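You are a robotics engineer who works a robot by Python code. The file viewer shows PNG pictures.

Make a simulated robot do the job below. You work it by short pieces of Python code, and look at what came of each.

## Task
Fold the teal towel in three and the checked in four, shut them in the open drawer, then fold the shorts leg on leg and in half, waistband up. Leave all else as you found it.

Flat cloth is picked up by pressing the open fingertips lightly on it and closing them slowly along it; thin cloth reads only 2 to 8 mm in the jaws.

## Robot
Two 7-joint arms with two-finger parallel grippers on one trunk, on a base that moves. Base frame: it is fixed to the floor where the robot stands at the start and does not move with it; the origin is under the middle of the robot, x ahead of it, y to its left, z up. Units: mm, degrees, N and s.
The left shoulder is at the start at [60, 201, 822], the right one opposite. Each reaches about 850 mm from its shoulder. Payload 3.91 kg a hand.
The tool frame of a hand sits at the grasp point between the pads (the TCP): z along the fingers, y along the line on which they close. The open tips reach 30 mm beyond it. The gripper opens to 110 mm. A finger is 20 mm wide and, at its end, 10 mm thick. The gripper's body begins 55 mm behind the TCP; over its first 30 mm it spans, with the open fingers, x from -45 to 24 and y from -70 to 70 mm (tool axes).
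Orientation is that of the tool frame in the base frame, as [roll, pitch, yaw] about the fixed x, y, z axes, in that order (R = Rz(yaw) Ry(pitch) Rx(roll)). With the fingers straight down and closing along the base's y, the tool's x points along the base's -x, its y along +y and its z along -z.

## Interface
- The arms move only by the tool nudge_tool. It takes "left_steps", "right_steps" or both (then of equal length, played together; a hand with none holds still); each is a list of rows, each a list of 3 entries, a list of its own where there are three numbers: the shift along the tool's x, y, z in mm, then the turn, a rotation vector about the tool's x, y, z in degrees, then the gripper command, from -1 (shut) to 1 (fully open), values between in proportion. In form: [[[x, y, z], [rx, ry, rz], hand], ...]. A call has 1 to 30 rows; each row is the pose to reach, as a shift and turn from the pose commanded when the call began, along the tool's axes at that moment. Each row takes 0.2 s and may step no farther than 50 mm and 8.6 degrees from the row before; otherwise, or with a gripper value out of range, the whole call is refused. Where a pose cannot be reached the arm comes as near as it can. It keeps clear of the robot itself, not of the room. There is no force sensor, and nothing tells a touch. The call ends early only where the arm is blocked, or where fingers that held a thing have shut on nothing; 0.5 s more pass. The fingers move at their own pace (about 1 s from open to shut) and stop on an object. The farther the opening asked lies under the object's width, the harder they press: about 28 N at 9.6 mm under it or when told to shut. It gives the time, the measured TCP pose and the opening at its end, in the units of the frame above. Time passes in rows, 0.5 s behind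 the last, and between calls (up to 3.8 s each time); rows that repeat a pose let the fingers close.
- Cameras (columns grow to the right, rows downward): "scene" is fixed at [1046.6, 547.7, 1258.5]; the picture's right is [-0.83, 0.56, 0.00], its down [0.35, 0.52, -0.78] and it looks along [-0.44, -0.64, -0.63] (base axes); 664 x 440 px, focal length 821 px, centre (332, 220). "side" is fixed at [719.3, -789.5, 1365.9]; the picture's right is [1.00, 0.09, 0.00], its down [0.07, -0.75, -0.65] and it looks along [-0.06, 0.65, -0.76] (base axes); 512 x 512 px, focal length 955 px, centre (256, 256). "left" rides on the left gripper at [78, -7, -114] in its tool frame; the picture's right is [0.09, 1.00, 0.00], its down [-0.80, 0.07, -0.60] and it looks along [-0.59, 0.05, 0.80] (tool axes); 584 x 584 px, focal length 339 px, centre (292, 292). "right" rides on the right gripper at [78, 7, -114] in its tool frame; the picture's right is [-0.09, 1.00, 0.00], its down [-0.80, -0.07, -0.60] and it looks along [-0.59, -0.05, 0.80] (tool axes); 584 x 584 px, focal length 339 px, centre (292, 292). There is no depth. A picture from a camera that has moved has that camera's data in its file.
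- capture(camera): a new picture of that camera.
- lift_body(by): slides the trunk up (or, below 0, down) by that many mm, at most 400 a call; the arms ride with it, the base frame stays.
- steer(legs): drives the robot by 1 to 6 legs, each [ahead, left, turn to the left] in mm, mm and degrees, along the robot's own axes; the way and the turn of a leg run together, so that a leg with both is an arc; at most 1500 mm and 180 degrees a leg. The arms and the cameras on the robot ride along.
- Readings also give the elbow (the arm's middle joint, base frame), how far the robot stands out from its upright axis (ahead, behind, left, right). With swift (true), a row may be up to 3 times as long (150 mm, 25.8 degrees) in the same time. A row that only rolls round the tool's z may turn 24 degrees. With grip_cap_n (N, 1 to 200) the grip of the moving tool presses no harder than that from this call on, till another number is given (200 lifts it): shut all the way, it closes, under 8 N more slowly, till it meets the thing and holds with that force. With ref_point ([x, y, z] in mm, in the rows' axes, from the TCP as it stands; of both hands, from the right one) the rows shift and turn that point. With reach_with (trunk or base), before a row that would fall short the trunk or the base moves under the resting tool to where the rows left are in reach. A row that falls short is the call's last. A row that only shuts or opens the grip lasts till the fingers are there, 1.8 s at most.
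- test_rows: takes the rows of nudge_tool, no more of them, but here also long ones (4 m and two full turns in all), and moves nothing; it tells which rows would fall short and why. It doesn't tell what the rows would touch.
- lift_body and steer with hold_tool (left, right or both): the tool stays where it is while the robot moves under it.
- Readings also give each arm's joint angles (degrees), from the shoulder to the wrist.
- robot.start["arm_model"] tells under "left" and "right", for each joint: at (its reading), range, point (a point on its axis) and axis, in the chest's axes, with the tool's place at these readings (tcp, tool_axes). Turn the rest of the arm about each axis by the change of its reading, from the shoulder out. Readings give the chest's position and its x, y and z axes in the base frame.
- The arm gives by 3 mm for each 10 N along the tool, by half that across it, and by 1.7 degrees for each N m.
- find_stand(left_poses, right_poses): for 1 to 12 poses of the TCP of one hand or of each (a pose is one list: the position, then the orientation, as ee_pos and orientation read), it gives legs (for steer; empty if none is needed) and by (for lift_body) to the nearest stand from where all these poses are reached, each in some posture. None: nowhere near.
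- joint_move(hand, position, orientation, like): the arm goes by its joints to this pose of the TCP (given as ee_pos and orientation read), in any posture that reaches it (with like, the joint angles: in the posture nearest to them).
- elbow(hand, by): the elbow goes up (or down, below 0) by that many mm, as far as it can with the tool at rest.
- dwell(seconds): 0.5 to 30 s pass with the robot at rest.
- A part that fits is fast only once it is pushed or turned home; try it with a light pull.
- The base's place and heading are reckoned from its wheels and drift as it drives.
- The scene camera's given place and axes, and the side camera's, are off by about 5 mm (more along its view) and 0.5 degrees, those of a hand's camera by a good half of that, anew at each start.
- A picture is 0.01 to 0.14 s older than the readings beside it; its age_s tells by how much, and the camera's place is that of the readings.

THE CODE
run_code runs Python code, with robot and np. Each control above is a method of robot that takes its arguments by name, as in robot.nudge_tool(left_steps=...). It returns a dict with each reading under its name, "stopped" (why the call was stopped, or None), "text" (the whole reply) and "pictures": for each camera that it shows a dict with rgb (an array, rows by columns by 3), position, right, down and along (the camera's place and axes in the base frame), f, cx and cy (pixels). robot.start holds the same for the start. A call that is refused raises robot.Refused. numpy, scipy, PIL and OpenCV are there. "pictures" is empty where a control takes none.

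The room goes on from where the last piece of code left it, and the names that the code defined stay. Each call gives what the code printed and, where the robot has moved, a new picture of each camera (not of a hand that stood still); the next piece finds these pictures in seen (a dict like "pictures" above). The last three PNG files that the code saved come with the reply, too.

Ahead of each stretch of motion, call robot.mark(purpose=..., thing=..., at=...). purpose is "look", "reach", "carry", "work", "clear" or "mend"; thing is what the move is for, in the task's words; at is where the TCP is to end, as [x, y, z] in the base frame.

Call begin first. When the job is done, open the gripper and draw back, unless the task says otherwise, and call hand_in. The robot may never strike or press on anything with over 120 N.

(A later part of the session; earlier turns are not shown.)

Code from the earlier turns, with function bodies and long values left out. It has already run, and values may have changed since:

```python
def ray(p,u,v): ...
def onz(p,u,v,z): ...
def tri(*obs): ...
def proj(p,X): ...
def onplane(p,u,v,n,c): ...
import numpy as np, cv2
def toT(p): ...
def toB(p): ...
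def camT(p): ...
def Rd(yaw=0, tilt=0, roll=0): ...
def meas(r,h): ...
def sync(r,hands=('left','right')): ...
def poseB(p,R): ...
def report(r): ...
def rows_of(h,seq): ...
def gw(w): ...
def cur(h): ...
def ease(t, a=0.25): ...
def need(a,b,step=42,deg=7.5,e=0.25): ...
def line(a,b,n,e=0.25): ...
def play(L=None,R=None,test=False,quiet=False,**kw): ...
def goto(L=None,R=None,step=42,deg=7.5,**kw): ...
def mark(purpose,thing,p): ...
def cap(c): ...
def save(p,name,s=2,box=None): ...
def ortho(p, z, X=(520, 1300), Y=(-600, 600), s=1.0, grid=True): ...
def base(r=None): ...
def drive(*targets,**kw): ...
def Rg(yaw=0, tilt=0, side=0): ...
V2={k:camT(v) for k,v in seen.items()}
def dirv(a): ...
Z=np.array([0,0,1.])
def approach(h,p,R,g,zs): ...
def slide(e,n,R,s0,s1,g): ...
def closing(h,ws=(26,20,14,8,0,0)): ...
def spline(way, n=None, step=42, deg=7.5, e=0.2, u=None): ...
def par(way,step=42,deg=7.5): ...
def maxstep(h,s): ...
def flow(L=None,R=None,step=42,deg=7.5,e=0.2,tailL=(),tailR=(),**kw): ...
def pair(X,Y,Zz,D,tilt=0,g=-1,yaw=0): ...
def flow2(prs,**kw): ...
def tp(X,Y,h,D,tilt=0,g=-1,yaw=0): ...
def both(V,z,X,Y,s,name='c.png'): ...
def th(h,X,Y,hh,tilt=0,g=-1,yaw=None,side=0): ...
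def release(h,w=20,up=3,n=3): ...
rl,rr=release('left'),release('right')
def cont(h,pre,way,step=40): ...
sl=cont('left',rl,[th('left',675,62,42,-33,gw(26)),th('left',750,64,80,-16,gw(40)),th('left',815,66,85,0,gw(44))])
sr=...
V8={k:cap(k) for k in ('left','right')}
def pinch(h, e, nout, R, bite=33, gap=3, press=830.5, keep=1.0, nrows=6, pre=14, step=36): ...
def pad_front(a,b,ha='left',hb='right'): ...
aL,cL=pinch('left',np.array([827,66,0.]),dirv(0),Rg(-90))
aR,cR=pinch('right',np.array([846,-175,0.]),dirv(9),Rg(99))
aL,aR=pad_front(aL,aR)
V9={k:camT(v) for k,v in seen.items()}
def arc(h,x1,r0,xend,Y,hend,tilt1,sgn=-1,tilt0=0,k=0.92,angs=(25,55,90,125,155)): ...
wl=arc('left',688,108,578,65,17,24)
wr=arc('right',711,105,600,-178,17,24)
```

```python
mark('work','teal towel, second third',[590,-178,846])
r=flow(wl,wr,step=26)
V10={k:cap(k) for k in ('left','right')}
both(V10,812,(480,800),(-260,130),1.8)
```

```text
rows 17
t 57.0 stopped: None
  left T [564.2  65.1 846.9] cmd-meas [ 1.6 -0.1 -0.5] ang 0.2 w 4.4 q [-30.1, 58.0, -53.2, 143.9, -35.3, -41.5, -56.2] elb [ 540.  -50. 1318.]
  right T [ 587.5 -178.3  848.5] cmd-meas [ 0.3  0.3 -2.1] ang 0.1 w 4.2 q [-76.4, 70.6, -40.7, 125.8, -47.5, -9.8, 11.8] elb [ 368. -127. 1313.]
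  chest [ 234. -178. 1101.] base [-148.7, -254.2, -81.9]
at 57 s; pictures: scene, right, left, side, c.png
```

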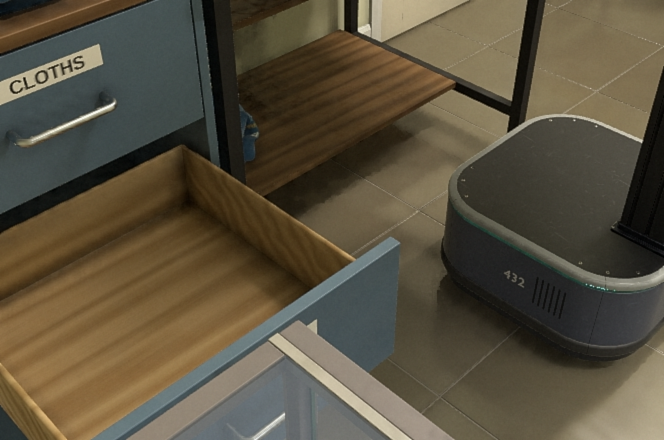

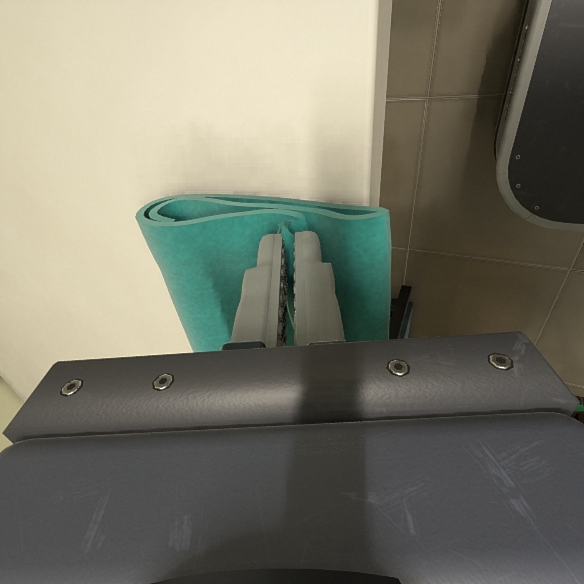

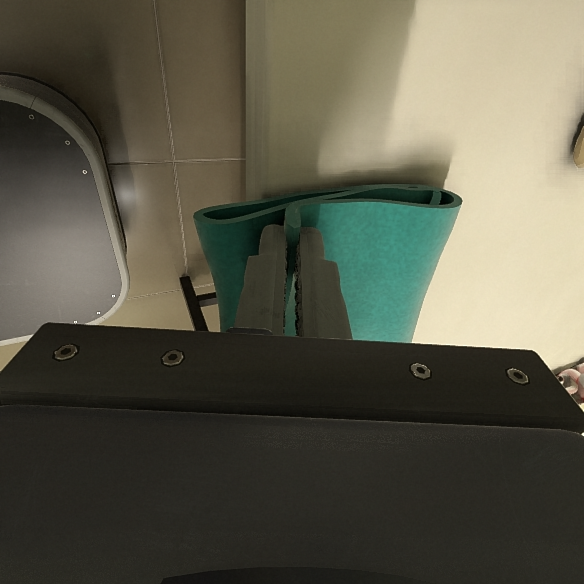

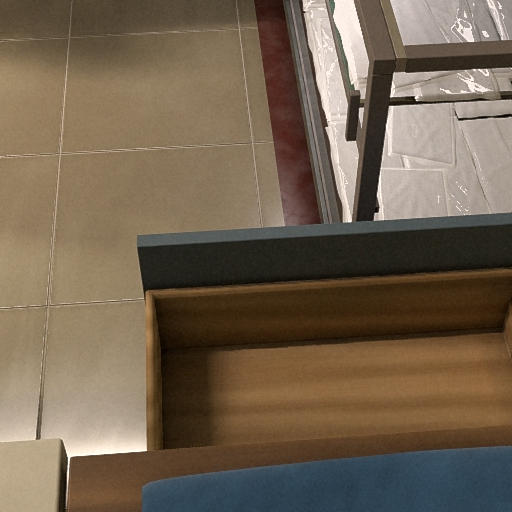

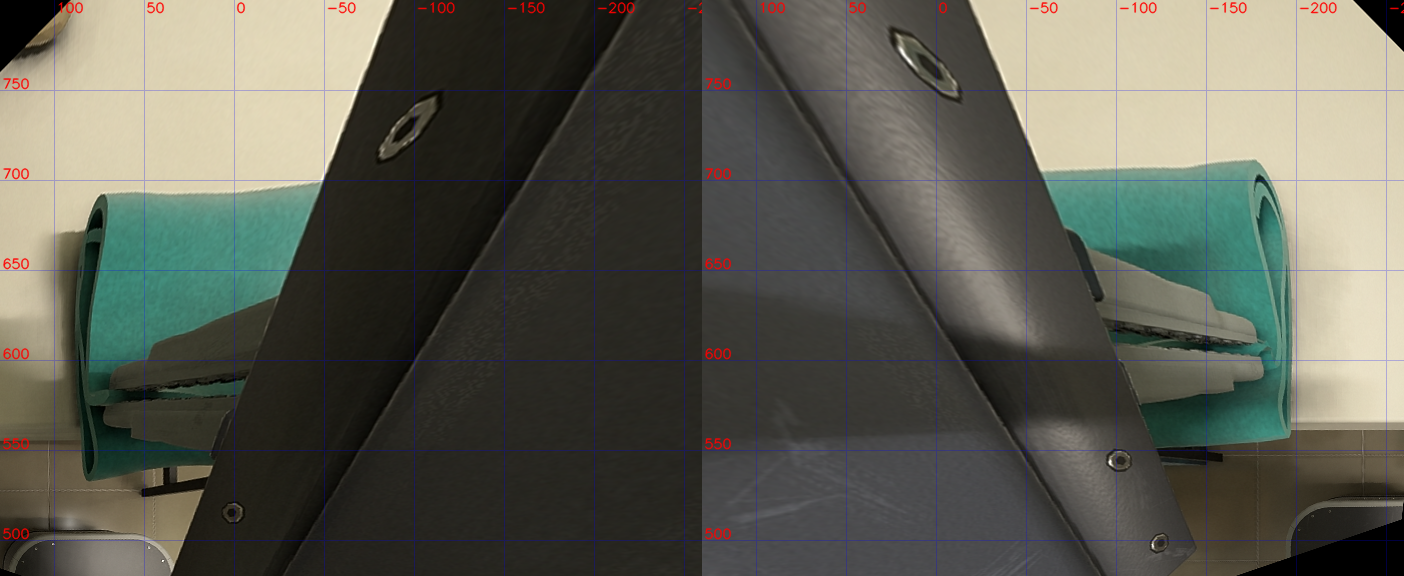

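```python
mark('clear','teal towel',[620,-178,1020])
rl,rr=release('left',26,5,4),release('right',26,5,4)
sl=cont('left',rl,[th('left',566,65,48,20,gw(30)),th('left',585,62,110,8,gw(36)),th('left',650,50,200,0,gw(40))])
sr=cont('right',rr,[th('right',588,-178,48,20,gw(30)),th('right',600,-190,110,8,gw(36)),th('right',660,-235,200,0,gw(40))])
t=play(sl,sr,test=True)
print(maxstep('left',sl),maxstep('right',sr))
r=play(sl,sr)
V11={k:cap(k) for k in ('left','right')}
both(V11,815,(480,800),(-260,130),1.8)
```

```text
every row is in reach
(np.float64(39.104064021979276), np.float64(6.625188542644394)) (np.float64(34.50008984109943), np.float64(6.014135166945666))
t 61.1 stopped: None
  left T [ 648.7   49.7 1032.7] cmd-meas [ 1.3  0.3 -0.7] ang 0.2 w 40.0 q [-2.7, 17.8, 1.4, 108.4, -24.5, 57.6, -72.2] elb [ 394.  129. 1405.]
  right T [ 659.5 -234.9 1031.5] cmd-meas [ 0.5 -0.1  0.5] ang 0.1 w 40.3 q [-21.0, 31.4, 7.3, 101.0, -25.2, 59.8, -47.1] elb [ 459. -419. 1394.]
  chest [ 235. -178. 1101.] base [-148.7, -254.2, -81.9]
at 61 s; pictures: scene, right, left, side, c.png
```

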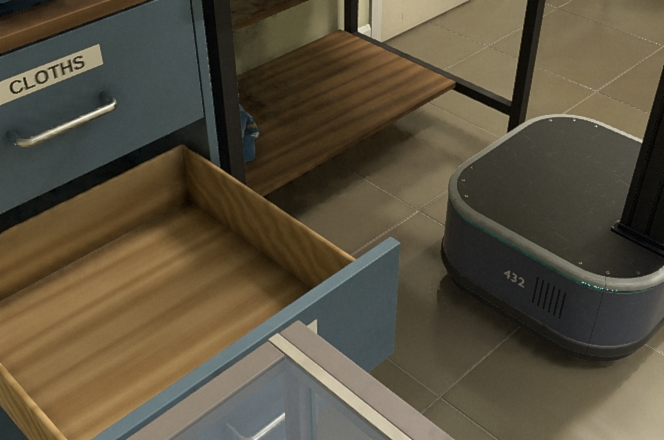

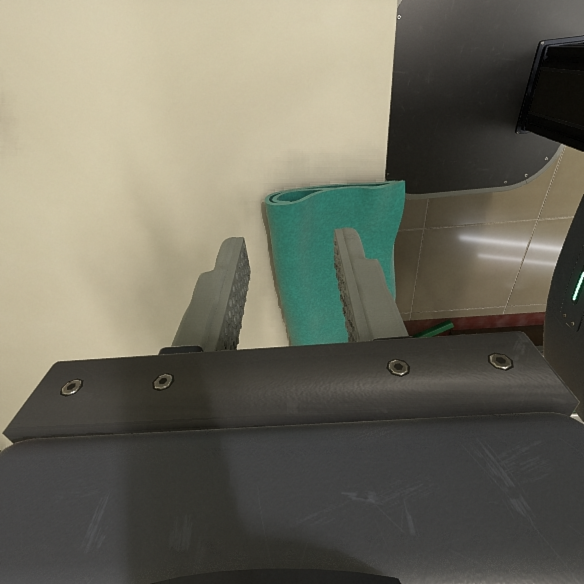

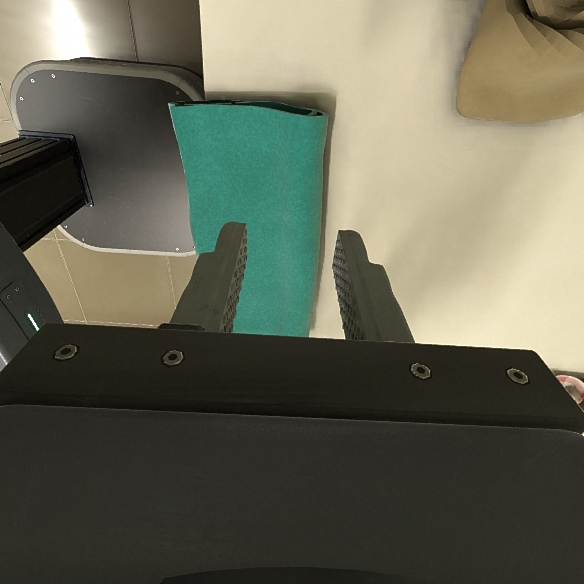

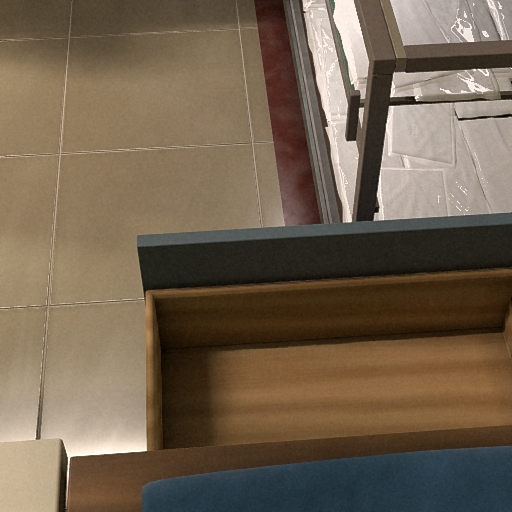

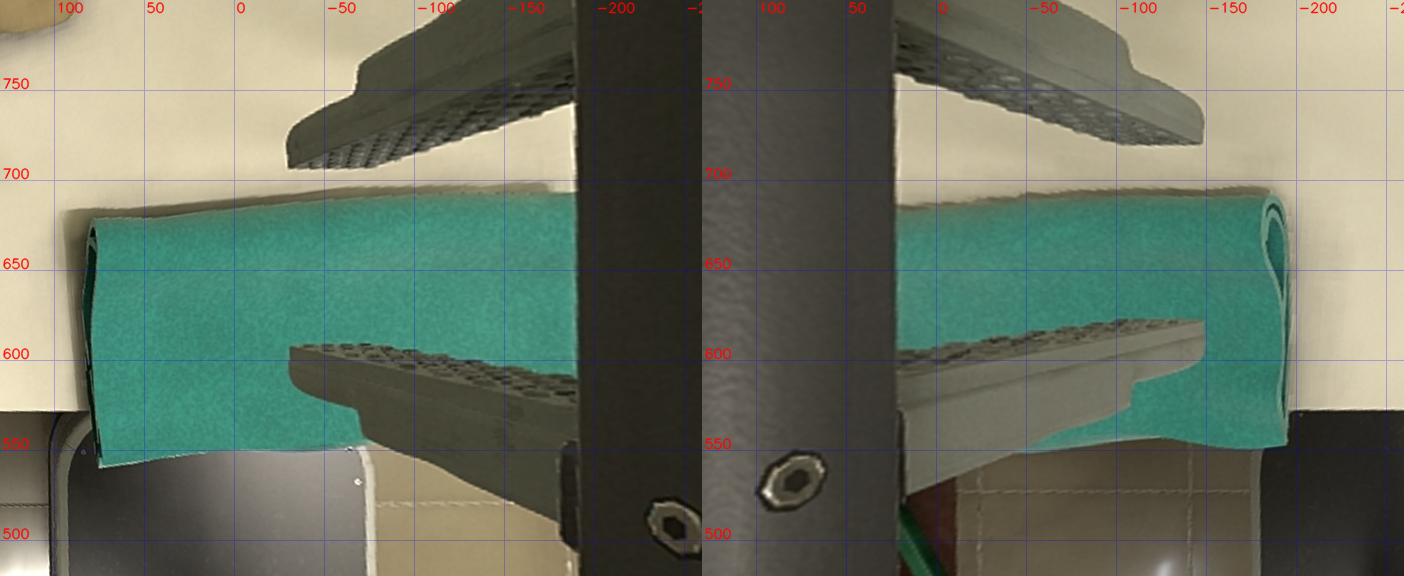

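```python
save(V11['right'],'a.png',7,(250,165,420,235));save(V11['left'],'b.png',6,(155,80,345,140))
save(V10['right'],'c.png',4,(120,170,400,260))
# base outline (top about z=300?)
print(tri((V11['left'],178,249.5),(V11['right'],506.5,181)),tri((V11['left'],119,238),(V11['right'],546,159)))
```

```text
(array([ 454.3, -146.7,  723.6]), [48.4, 48.4]) (array([ 361.8, -156.2,  670.7]), [31.7, 31.7])
at 61 s; pictures: a.png, b.png, c.png
```

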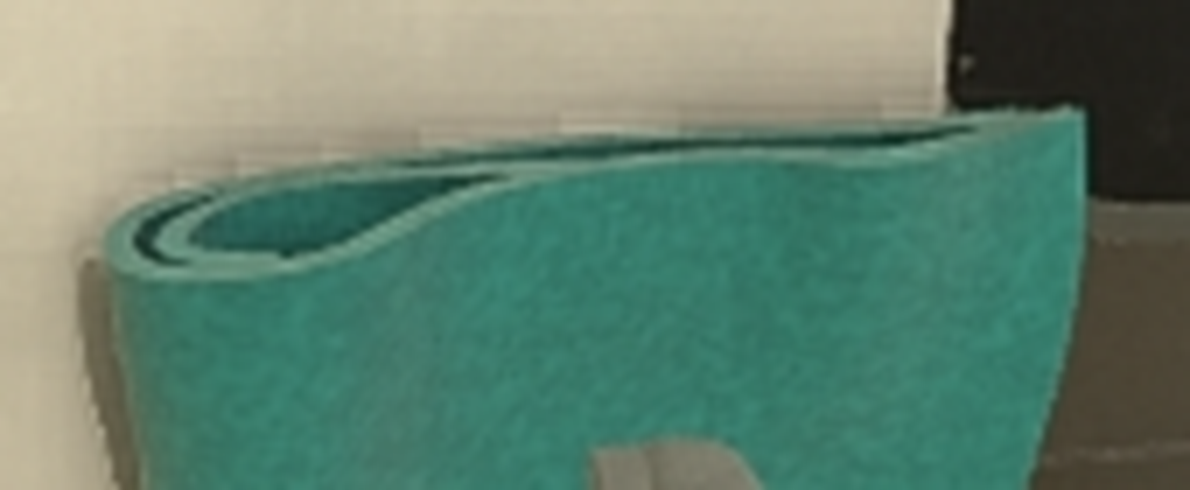

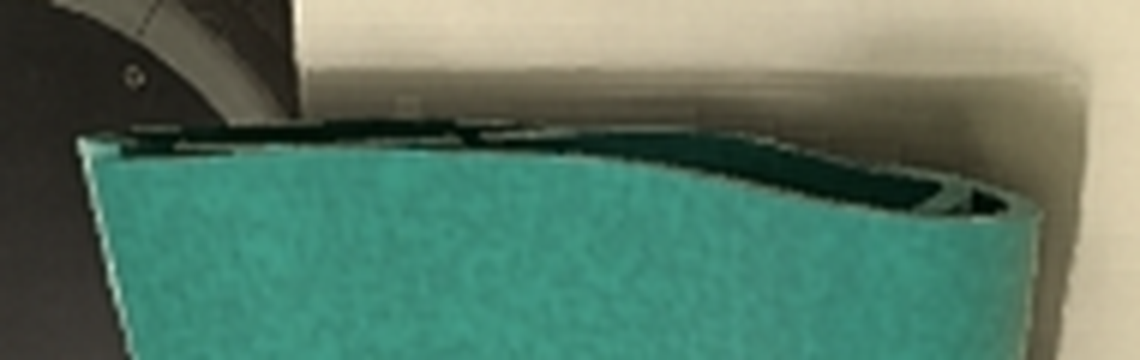

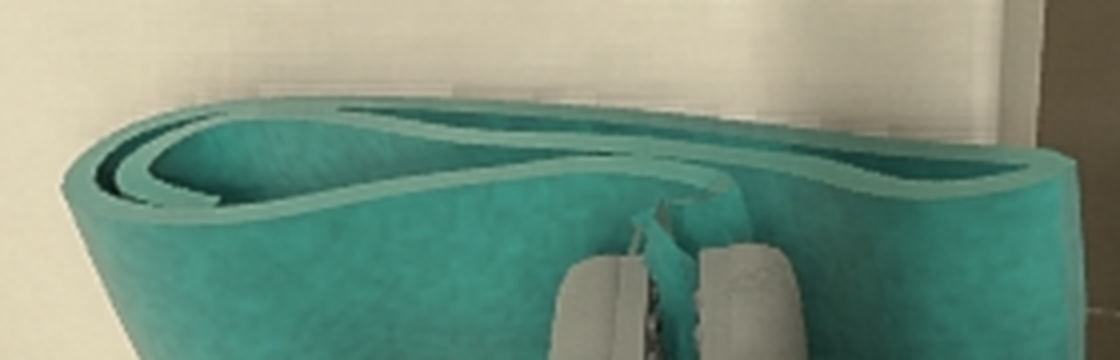

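```python
mark('reach','checked towel near corners',[965,-480,890])
r=drive((352,-200,0))
L_=th('left',962,-262,75,0,gw(36),side=-14); R_=th('right',960,-480,75,0,gw(36))
t=flow([th('left',900,-160,150,0,gw(38),side=-8),L_],[th('right',900,-420,150,0,gw(38)),R_],test=True)
if 'every row' in t['text']:
    r=flow([th('left',900,-160,150,0,gw(38),side=-8),L_],[th('right',900,-420,150,0,gw(38)),R_])
    C1={k:cap(k) for k in ('left','right')}
    both(C1,803,(880,1130),(-540,-200),2.2)
```

```text
legs [[120.6 -18.   -0.2]]
t 62.8 stopped: None
  left T [ 774.2   29.8 1032.3] cmd-meas [0. 0. 0.] ang 0.0 w 40.0 q [-2.7, 17.8, 1.4, 108.4, -24.5, 57.6, -72.2] elb [ 520.  111. 1405.]
  right T [ 784.1 -254.6 1031.4] cmd-meas [0. 0. 0.] ang 0.0 w 40.3 q [-21.0, 31.6, 7.3, 100.8, -25.2, 59.9, -47.2] elb [ 581. -437. 1393.]
  chest [ 359. -196. 1101.] base [-142.1, -379.2, -82.1]
base T [ 356.1 -192.9    0. ] out [480.0, 290.0, 370.0, 310.0]
rows 12
every row is in reach
rows 12
t 66.2 stopped: None
  left T [ 962.2 -254.2  906.5] cmd-meas [-0.2 -0.6 -0.4] ang 0.2 w 37.2 q [-16.0, 71.4, 9.5, 53.2, -17.5, 58.8, -61.2] elb [ 724.  -41. 1233.]
  right T [ 959.1 -480.6  907.5] cmd-meas [ 0.9  0.6 -0.5] ang 0.2 w 37.2 q [9.1, 54.3, 3.0, 65.9, -26.2, 59.6, -84.3] elb [ 687. -506. 1272.]
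  chest [ 360. -197. 1101.] base [-142.1, -379.2, -82.1]
at 66 s; pictures: scene, right, left, side, c.png
```

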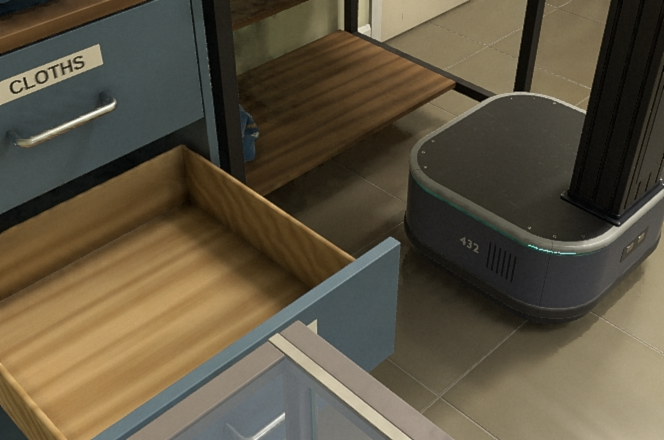

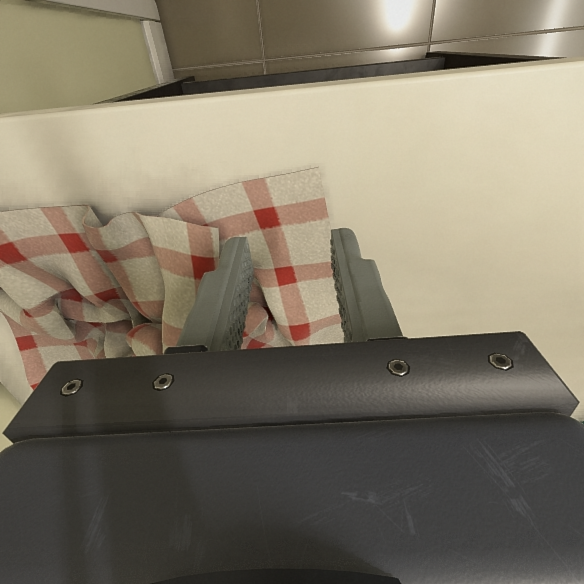

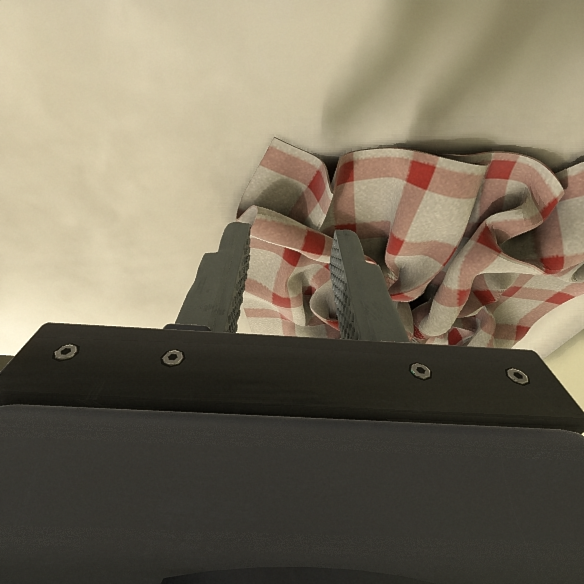

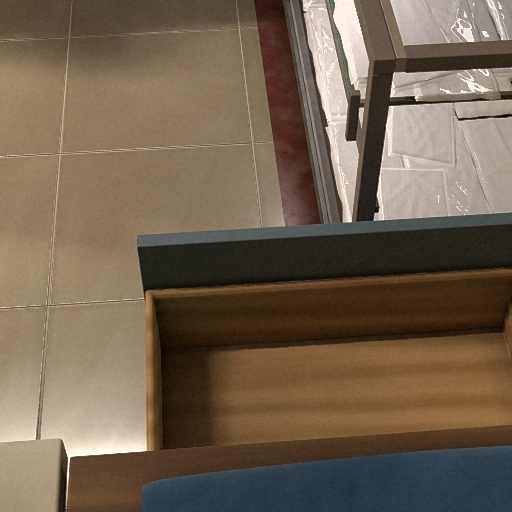

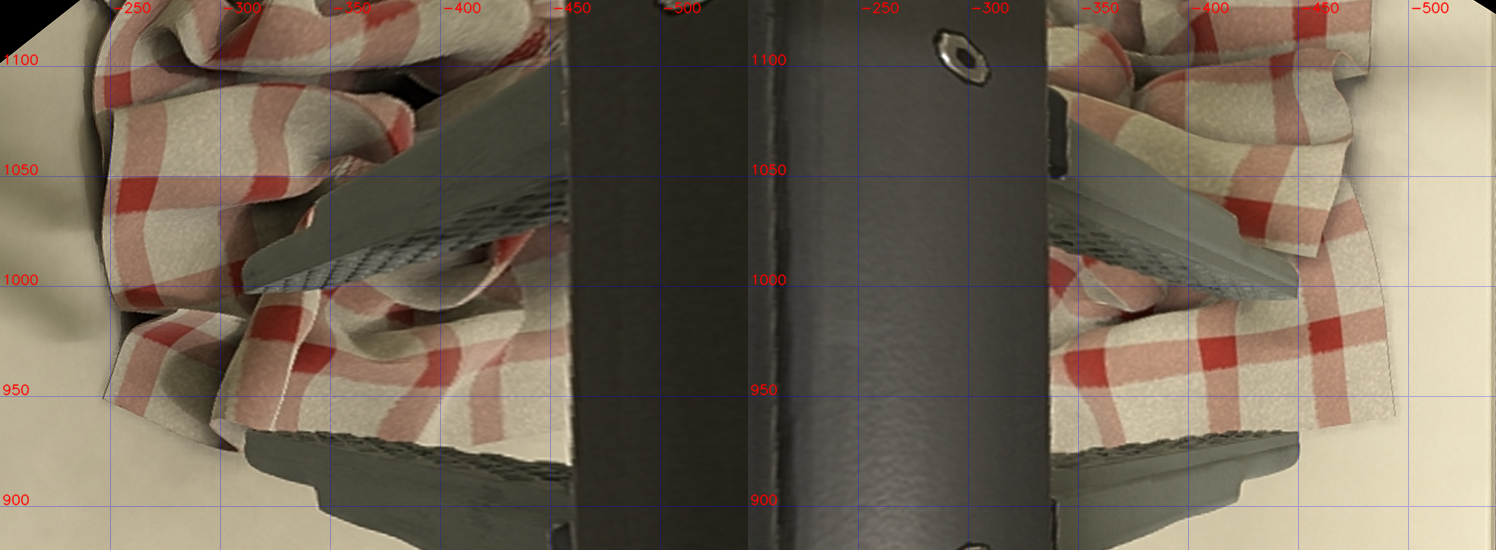

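```python
save(C1['left'],'a.png',7,(220,120,380,270))
print('L corner',onz(C1['left'],274.5,138,803),tri((C1['left'],274.5,138),(V2['right'],378,176.5)))
print('R corner',onz(C1['right'],318,167,803))
for uv in ((322,160),(331,195),(312,185),(240,215),(340,158)): print(uv,onz(C1['left'],*uv,803),onz(C1['left'],*uv,820))
```

```text
L corner [ 949.1 -246.9  803. ] (array([ 949.8, -247.2,  804.1]), [1.0, 1.0])
R corner [ 941.4 -494.1  803. ]
(322, 160) [ 978.7 -257.7  803. ] [ 976.6 -248.4  820. ]
(331, 195) [ 988.5 -281.7  803. ] [ 985.6 -270.3  820. ]
(312, 185) [ 974.9 -275.5  803. ] [ 973.2 -264.7  820. ]
(240, 215) [ 927.4 -304.5  803. ] [ 929.8 -291.1  820. ]
(340, 158) [ 989.3 -255.3  803. ] [ 986.3 -246.3  820. ]
at 66 s; pictures: a.png
```

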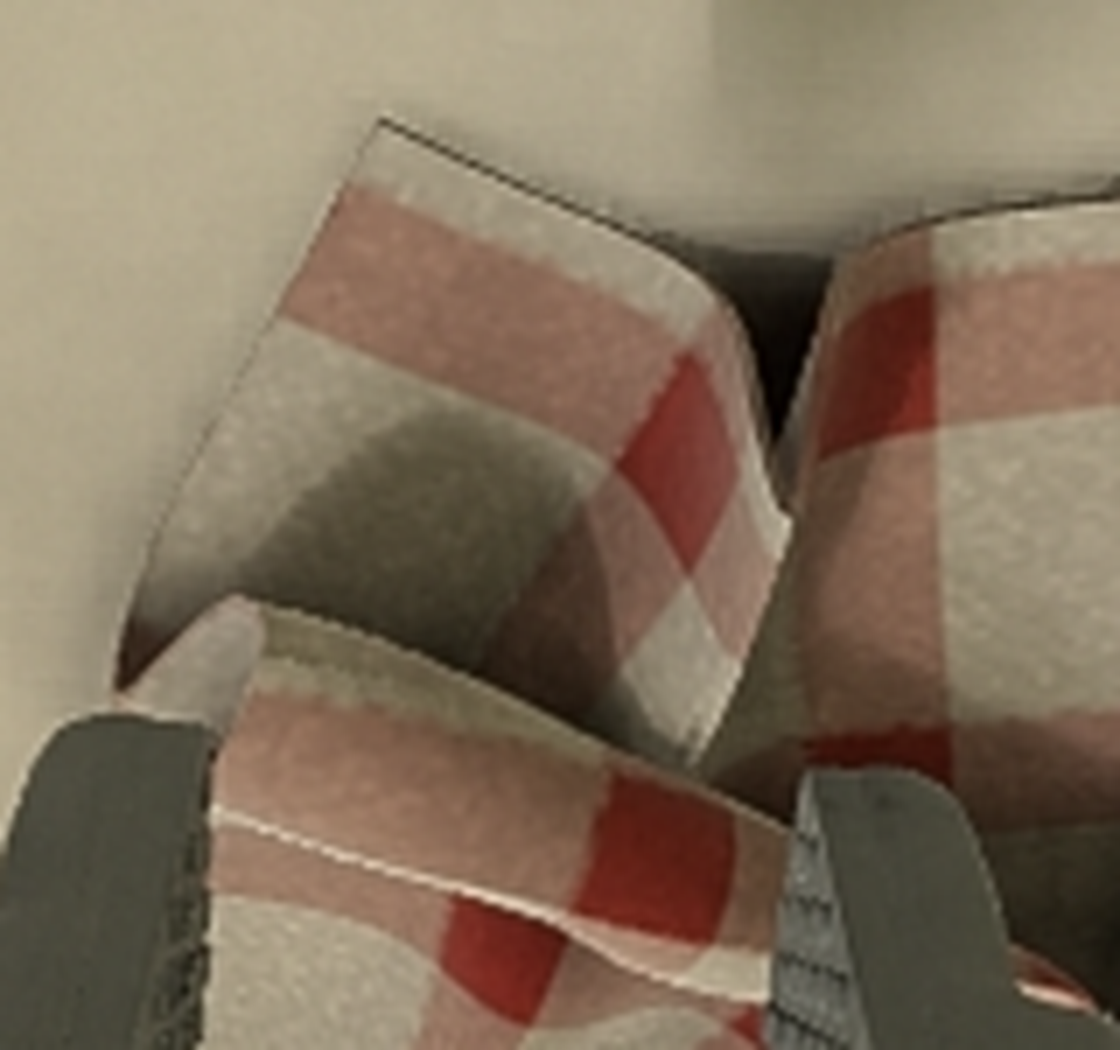

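```python
cLn=np.array([949.3,-247,0.]); eL=cLn+dirv(-111)*12.5
aL,cL=pinch('left',eL,dirv(180-21),Rg(-111),bite=28,gap=-2,press=830,keep=0.5,pre=22)
aR,cR=pinch('right',np.array([939.4,-481,0.]),dirv(180+9),Rg(99),bite=30,gap=-2,press=830,keep=0.5,pre=22)
aL,aR=pad_front(aL,aR)
t=play(aL+cL,aR+cR,test=True)
if 'every row' in t['text']:
    mark('reach','checked towel near corners',[957,-479,830])
    r=play(aL+cL,aR+cR)
    C2={k:cap(k) for k in ('left','right')}
    save(C2['right'],'a.png',5,(200,170,400,330));save(C2['left'],'b.png',5,(200,170,400,330))
```

```text
every row is in reach
t 70.2 stopped: None
  left T [ 964.2 -265.1  831.6] cmd-meas [-0.5 -0.8 -1.6] ang 0.0 w 0.0 q [-21.1, 85.3, 5.7, 39.9, -26.9, 65.1, -75.3] elb [ 731.  -99. 1169.]
  right T [ 960.  -478.   831.8] cmd-meas [ 0.9  0.4 -1.8] ang 0.3 w 10.3 q [11.9, 62.7, 3.7, 64.1, -29.1, 53.3, -91.9] elb [ 710. -509. 1225.]
  chest [ 359. -197. 1101.] base [-142.1, -379.3, -82.1]
at 70 s; pictures: scene, right, left, side, a.png, b.png
```

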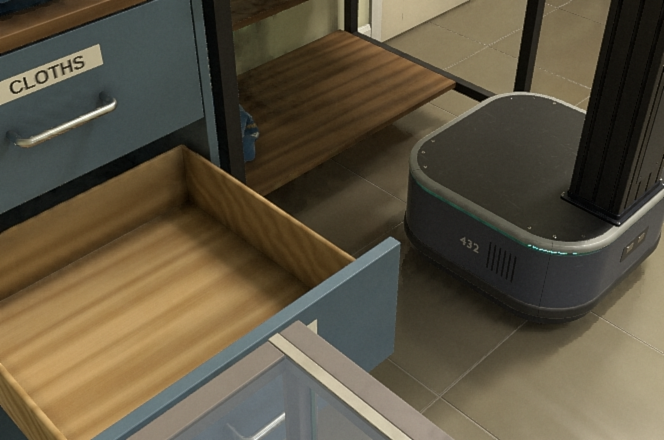

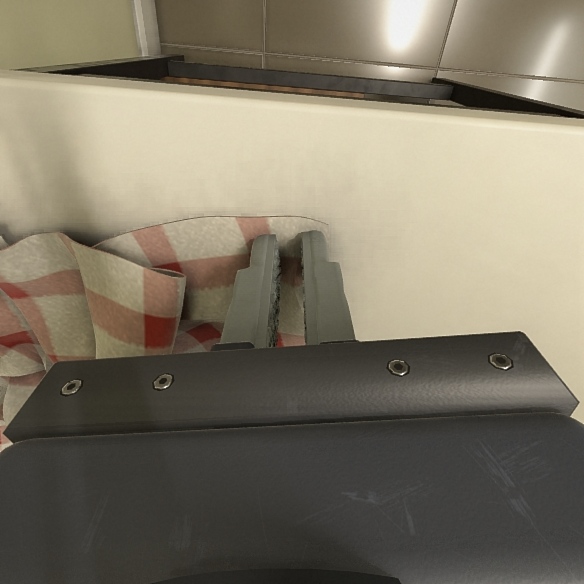

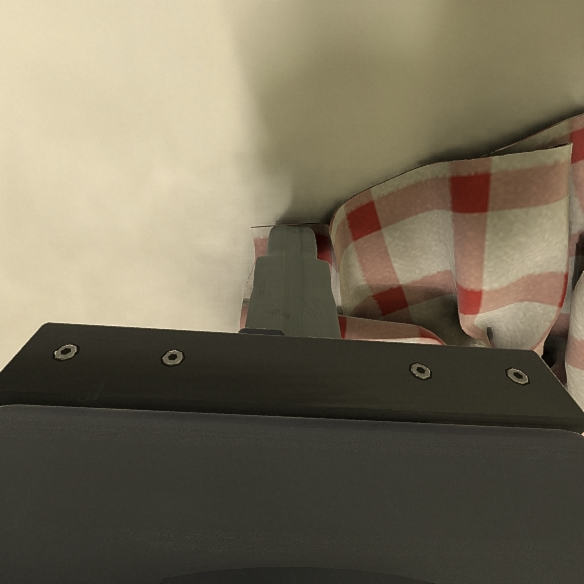

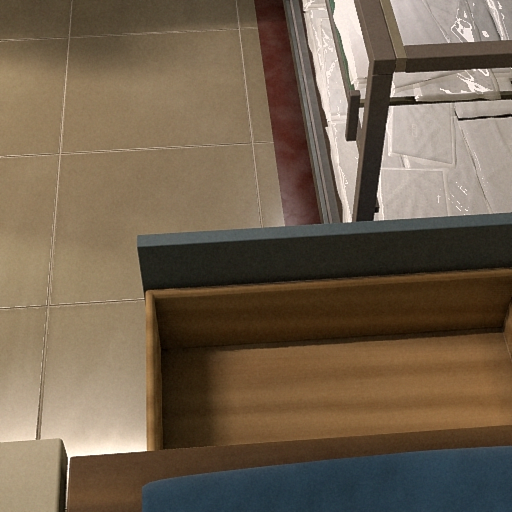

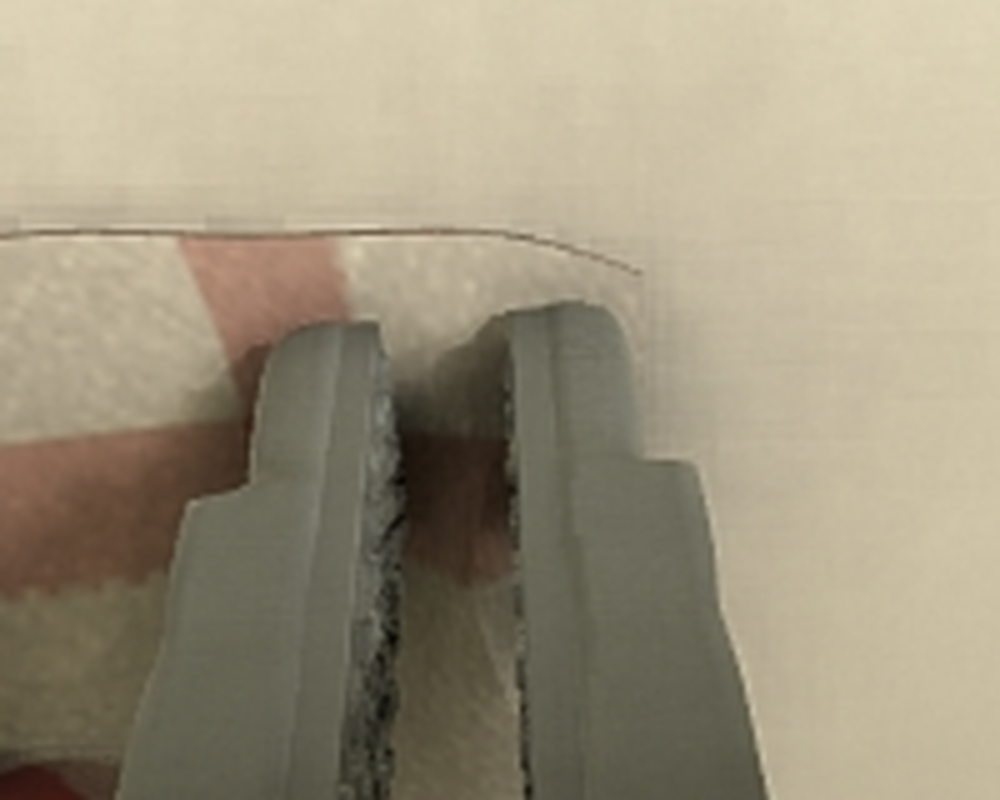

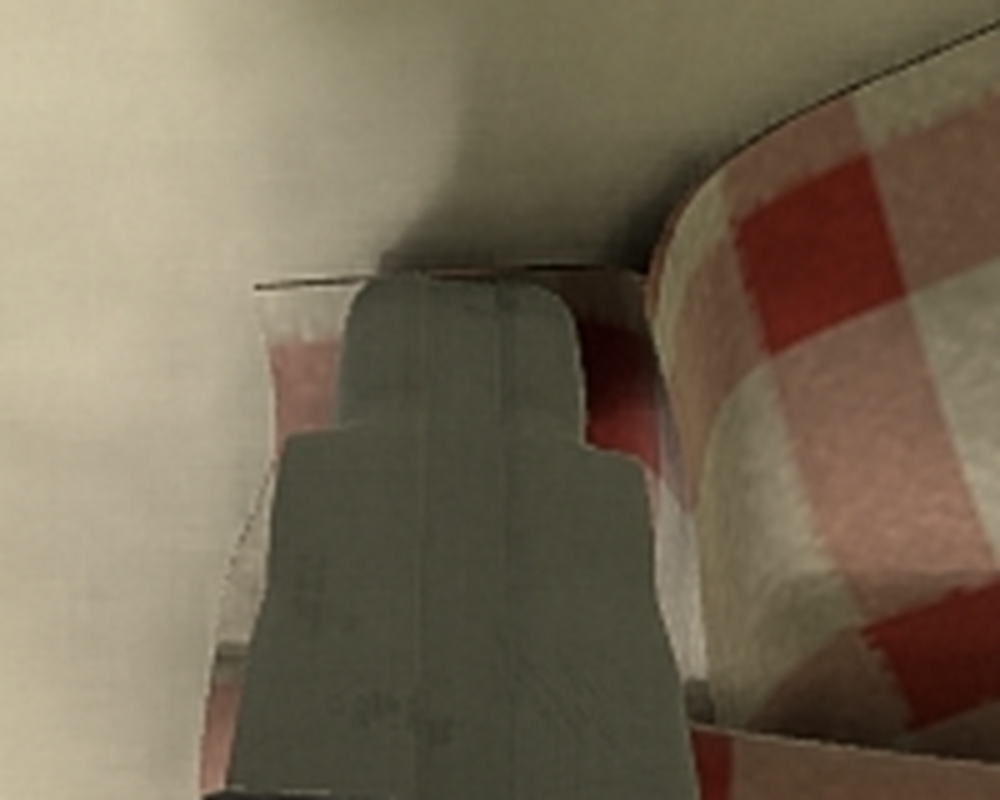

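```python
mark('mend','checked towel near corners',[925,-242,829])
p,R,g=cur('left'); p=p.copy(); p[2]=828.8; d=dirv(152)
sl=[(p,R,-1)]+[(p+d*s,R,-1) for s in (4,13,24,35,44,48)]
q=p+d*48
sl+=[(q+Z*8,R,gw(10)),(q+Z*22+dirv(-21)*3,R,gw(30)),(q+Z*30+dirv(-21)*6,R,gw(46))]
p,R,g=cur('right')
sr=[(p,R,g)]*6+[(p+Z*5,R,gw(18)),(p+Z*14,R,gw(32)),(p+Z*24,R,gw(46)),(p+Z*29,R,gw(46))]
r=play(sl,sr)
C3={k:cap(k) for k in ('left','right')}
both(C3,803,(860,1080),(-540,-180),2.0)
```

```text
t 72.7 stopped: None
  left T [ 927.  -245.1  858.9] cmd-meas [-0.1 -0.4 -0.1] ang 0.2 w 45.8 q [-21.3, 74.1, 4.9, 58.7, -27.6, 58.6, -71.1] elb [ 720.  -75. 1229.]
  right T [ 959.9 -477.9  859.6] cmd-meas [ 1.   0.3 -0.6] ang 0.3 w 46.0 q [11.1, 59.5, 4.1, 65.1, -28.6, 55.7, -91.6] elb [ 702. -509. 1243.]
  chest [ 360. -197. 1101.] base [-142.1, -379.2, -82.0]
at 73 s; pictures: scene, right, left, side, c.png
```

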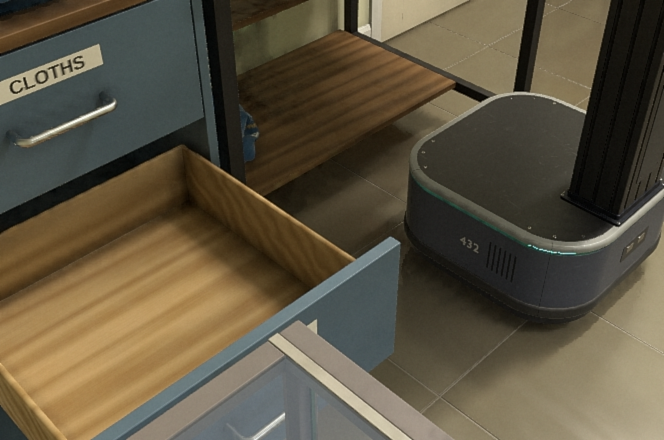

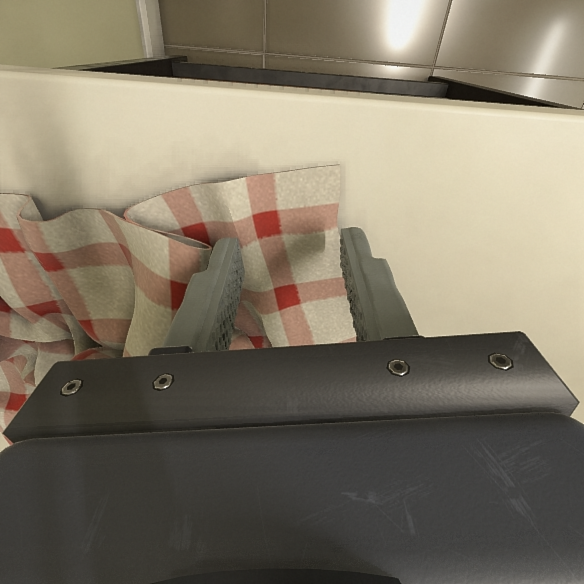

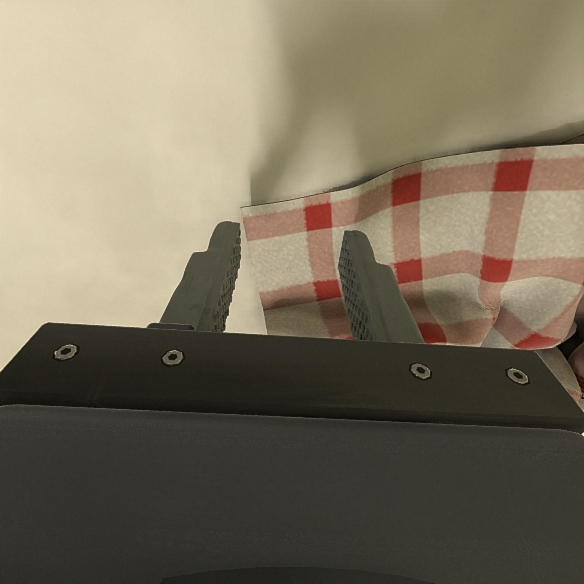

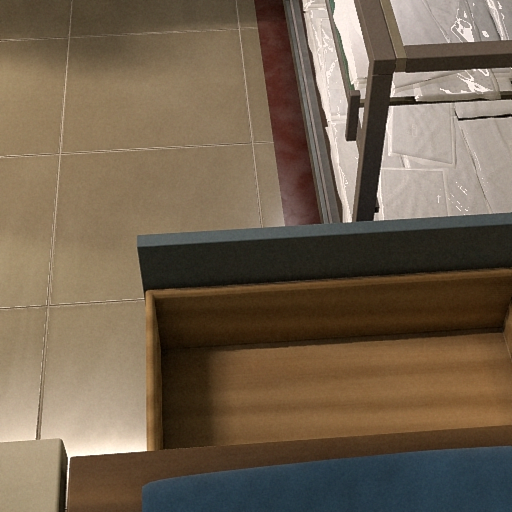

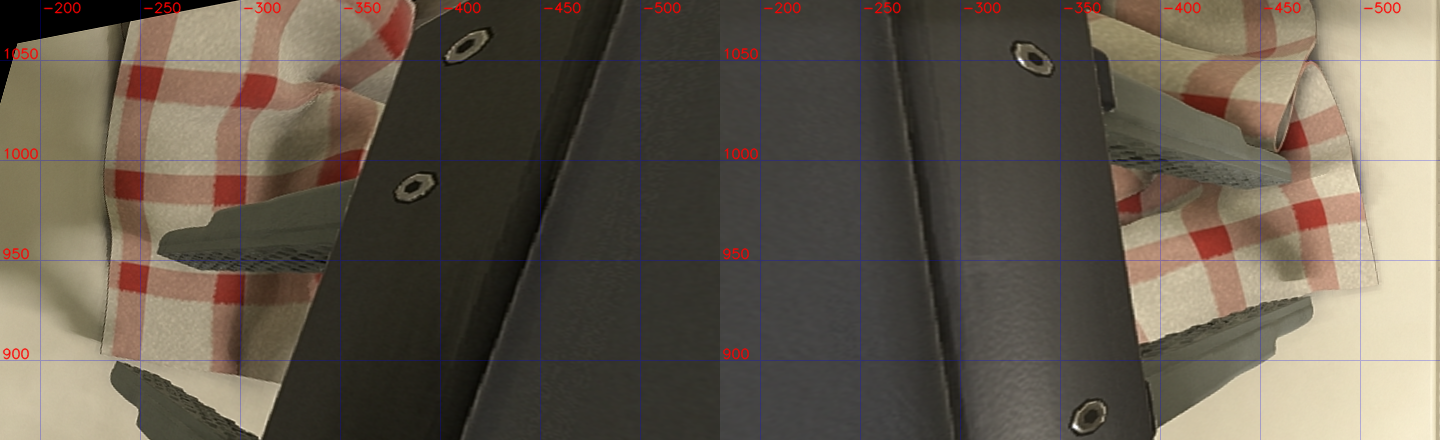

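```python
cLn=onz(C3['left'],241,207,802); cRn=onz(C3['right'],341,164.5,802); print(cLn,cRn); cLn[2]=0;cRn[2]=0
aL,cL=pinch('left',cLn+dirv(-97)*15,dirv(180-7),Rg(-97),bite=44,gap=3,press=828.5,keep=0.5,pre=12,nrows=8)
aR,cR=pinch('right',cRn+dirv(98)*15,dirv(180+8),Rg(98),bite=44,gap=3,press=828.5,keep=0.5,pre=12,nrows=8)
aL,aR=pad_front(aL,aR)
mark('reach','checked towel near corners',[965,-490,830])
r=play(aL+cL,aR+cR)
C4={k:cap(k) for k in ('left','right')}
save(C4['right'],'a.png',5,(200,170,400,330));save(C4['left'],'b.png',5,(200,170,400,330))
```

```text
[ 903.5 -230.2  802. ] [ 937.3 -508.9  802. ]
t 80.9 stopped: None
  left T [ 932.3 -248.3  831.5] cmd-meas [ 0.1 -0.5 -3. ] ang 0.3 w 7.0 q [-21.8, 78.1, 2.0, 55.7, -25.0, 56.4, -58.7] elb [ 724.  -86. 1209.]
  right T [ 965.1 -490.4  831.7] cmd-meas [ 0.8  0.7 -3.2] ang 0.4 w 2.6 q [13.0, 63.2, 3.7, 62.2, -28.8, 53.7, -92.3] elb [ 710. -514. 1221.]
  chest [ 359. -197. 1101.] base [-142.1, -379.2, -82.1]
at 81 s; pictures: scene, right, left, side, a.png, b.png
```

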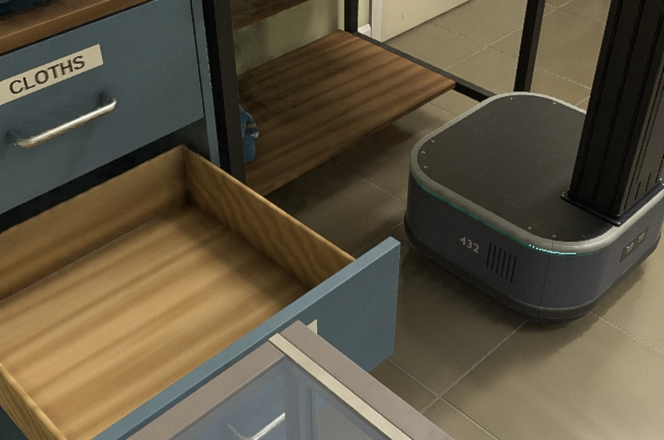

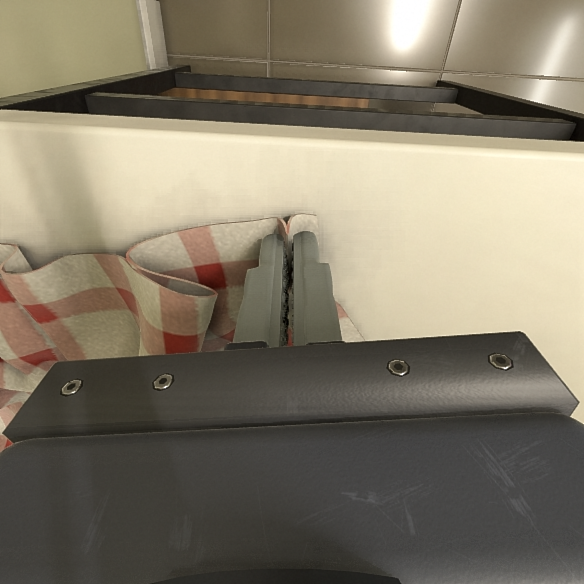

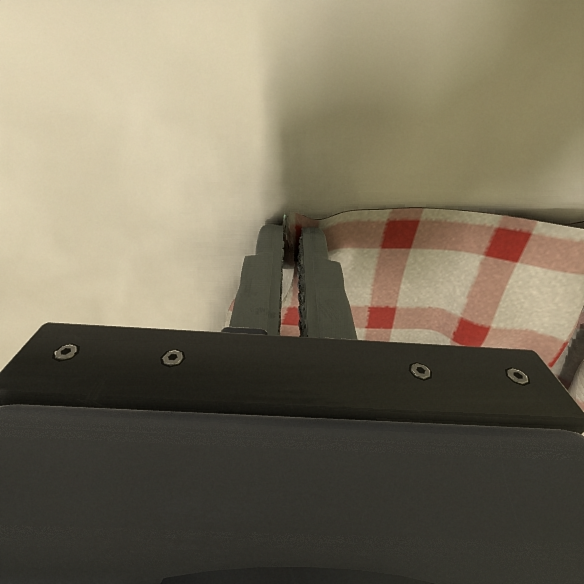

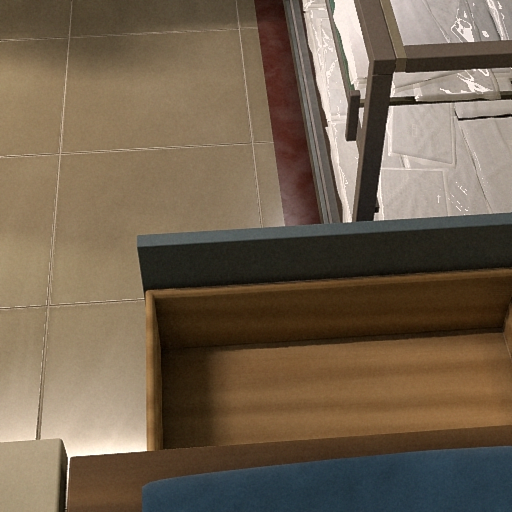

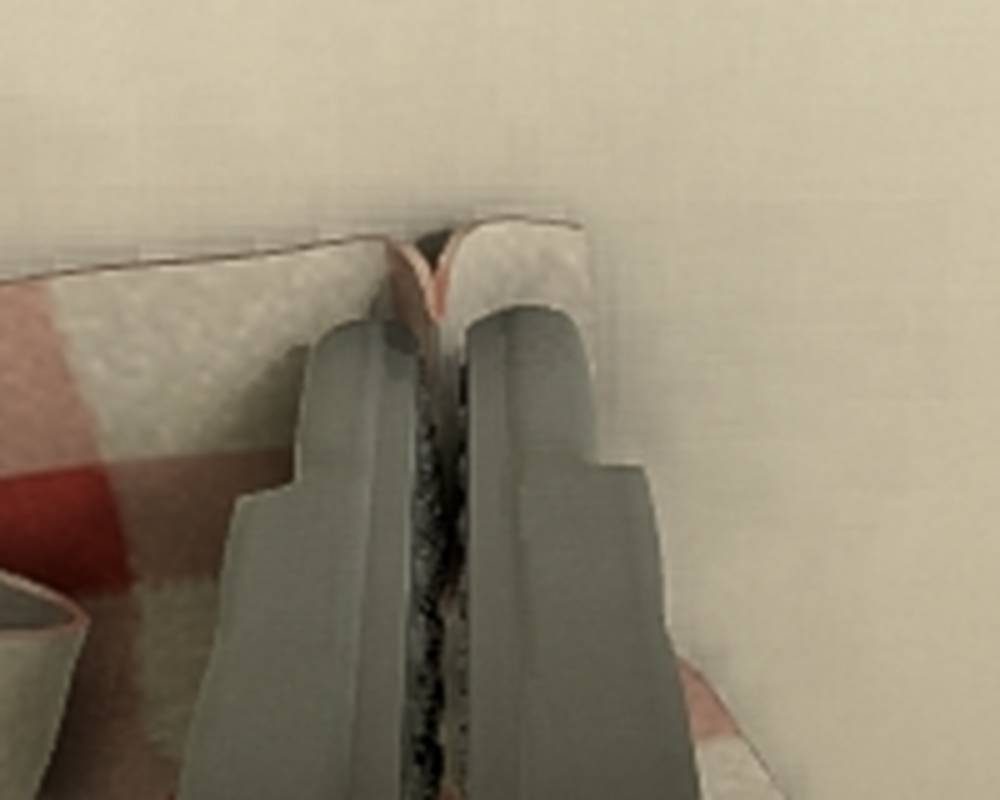

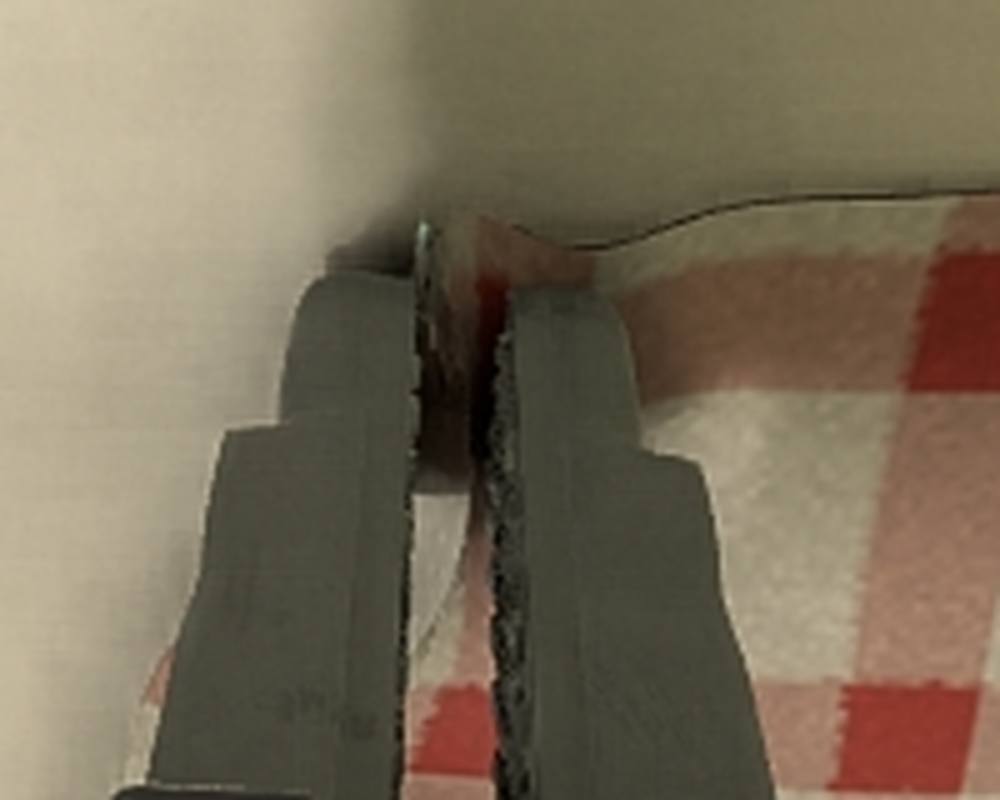

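```python
way=[tp(950,-368,60,255,5,yaw=5),tp(955,-366,220,280,18),tp(930,-362,420,288,30),tp(880,-360,525,290,34)]
t=flow2(way,step=34,test=True)
if 'every row' in t['text']:
    mark('carry','checked towel',[863,-360,1352])
    r=flow2(way,step=34)
    C5={k:cap(k) for k in ('left','right')}
```

```text
rows 21
every row is in reach
rows 21
t 85.6 stopped: None
  left T [ 863.  -214.5 1352.6] cmd-meas [ 0.2 -0.5 -0.7] ang 0.3 w 2.4 q [-48.1, 30.2, -2.5, 54.5, -36.2, 83.6, -49.6] elb [ 530.  -14. 1419.]
  right T [ 862.6 -505.  1352.6] cmd-meas [ 0.7  0.  -0.7] ang 0.5 w 2.6 q [2.5, 6.5, 12.1, 65.3, -23.5, 76.6, -88.2] elb [ 455. -514. 1416.]
  chest [ 358. -197. 1101.] base [-142.1, -379.3, -82.1]
at 87 s; pictures: scene, right, left, side
```

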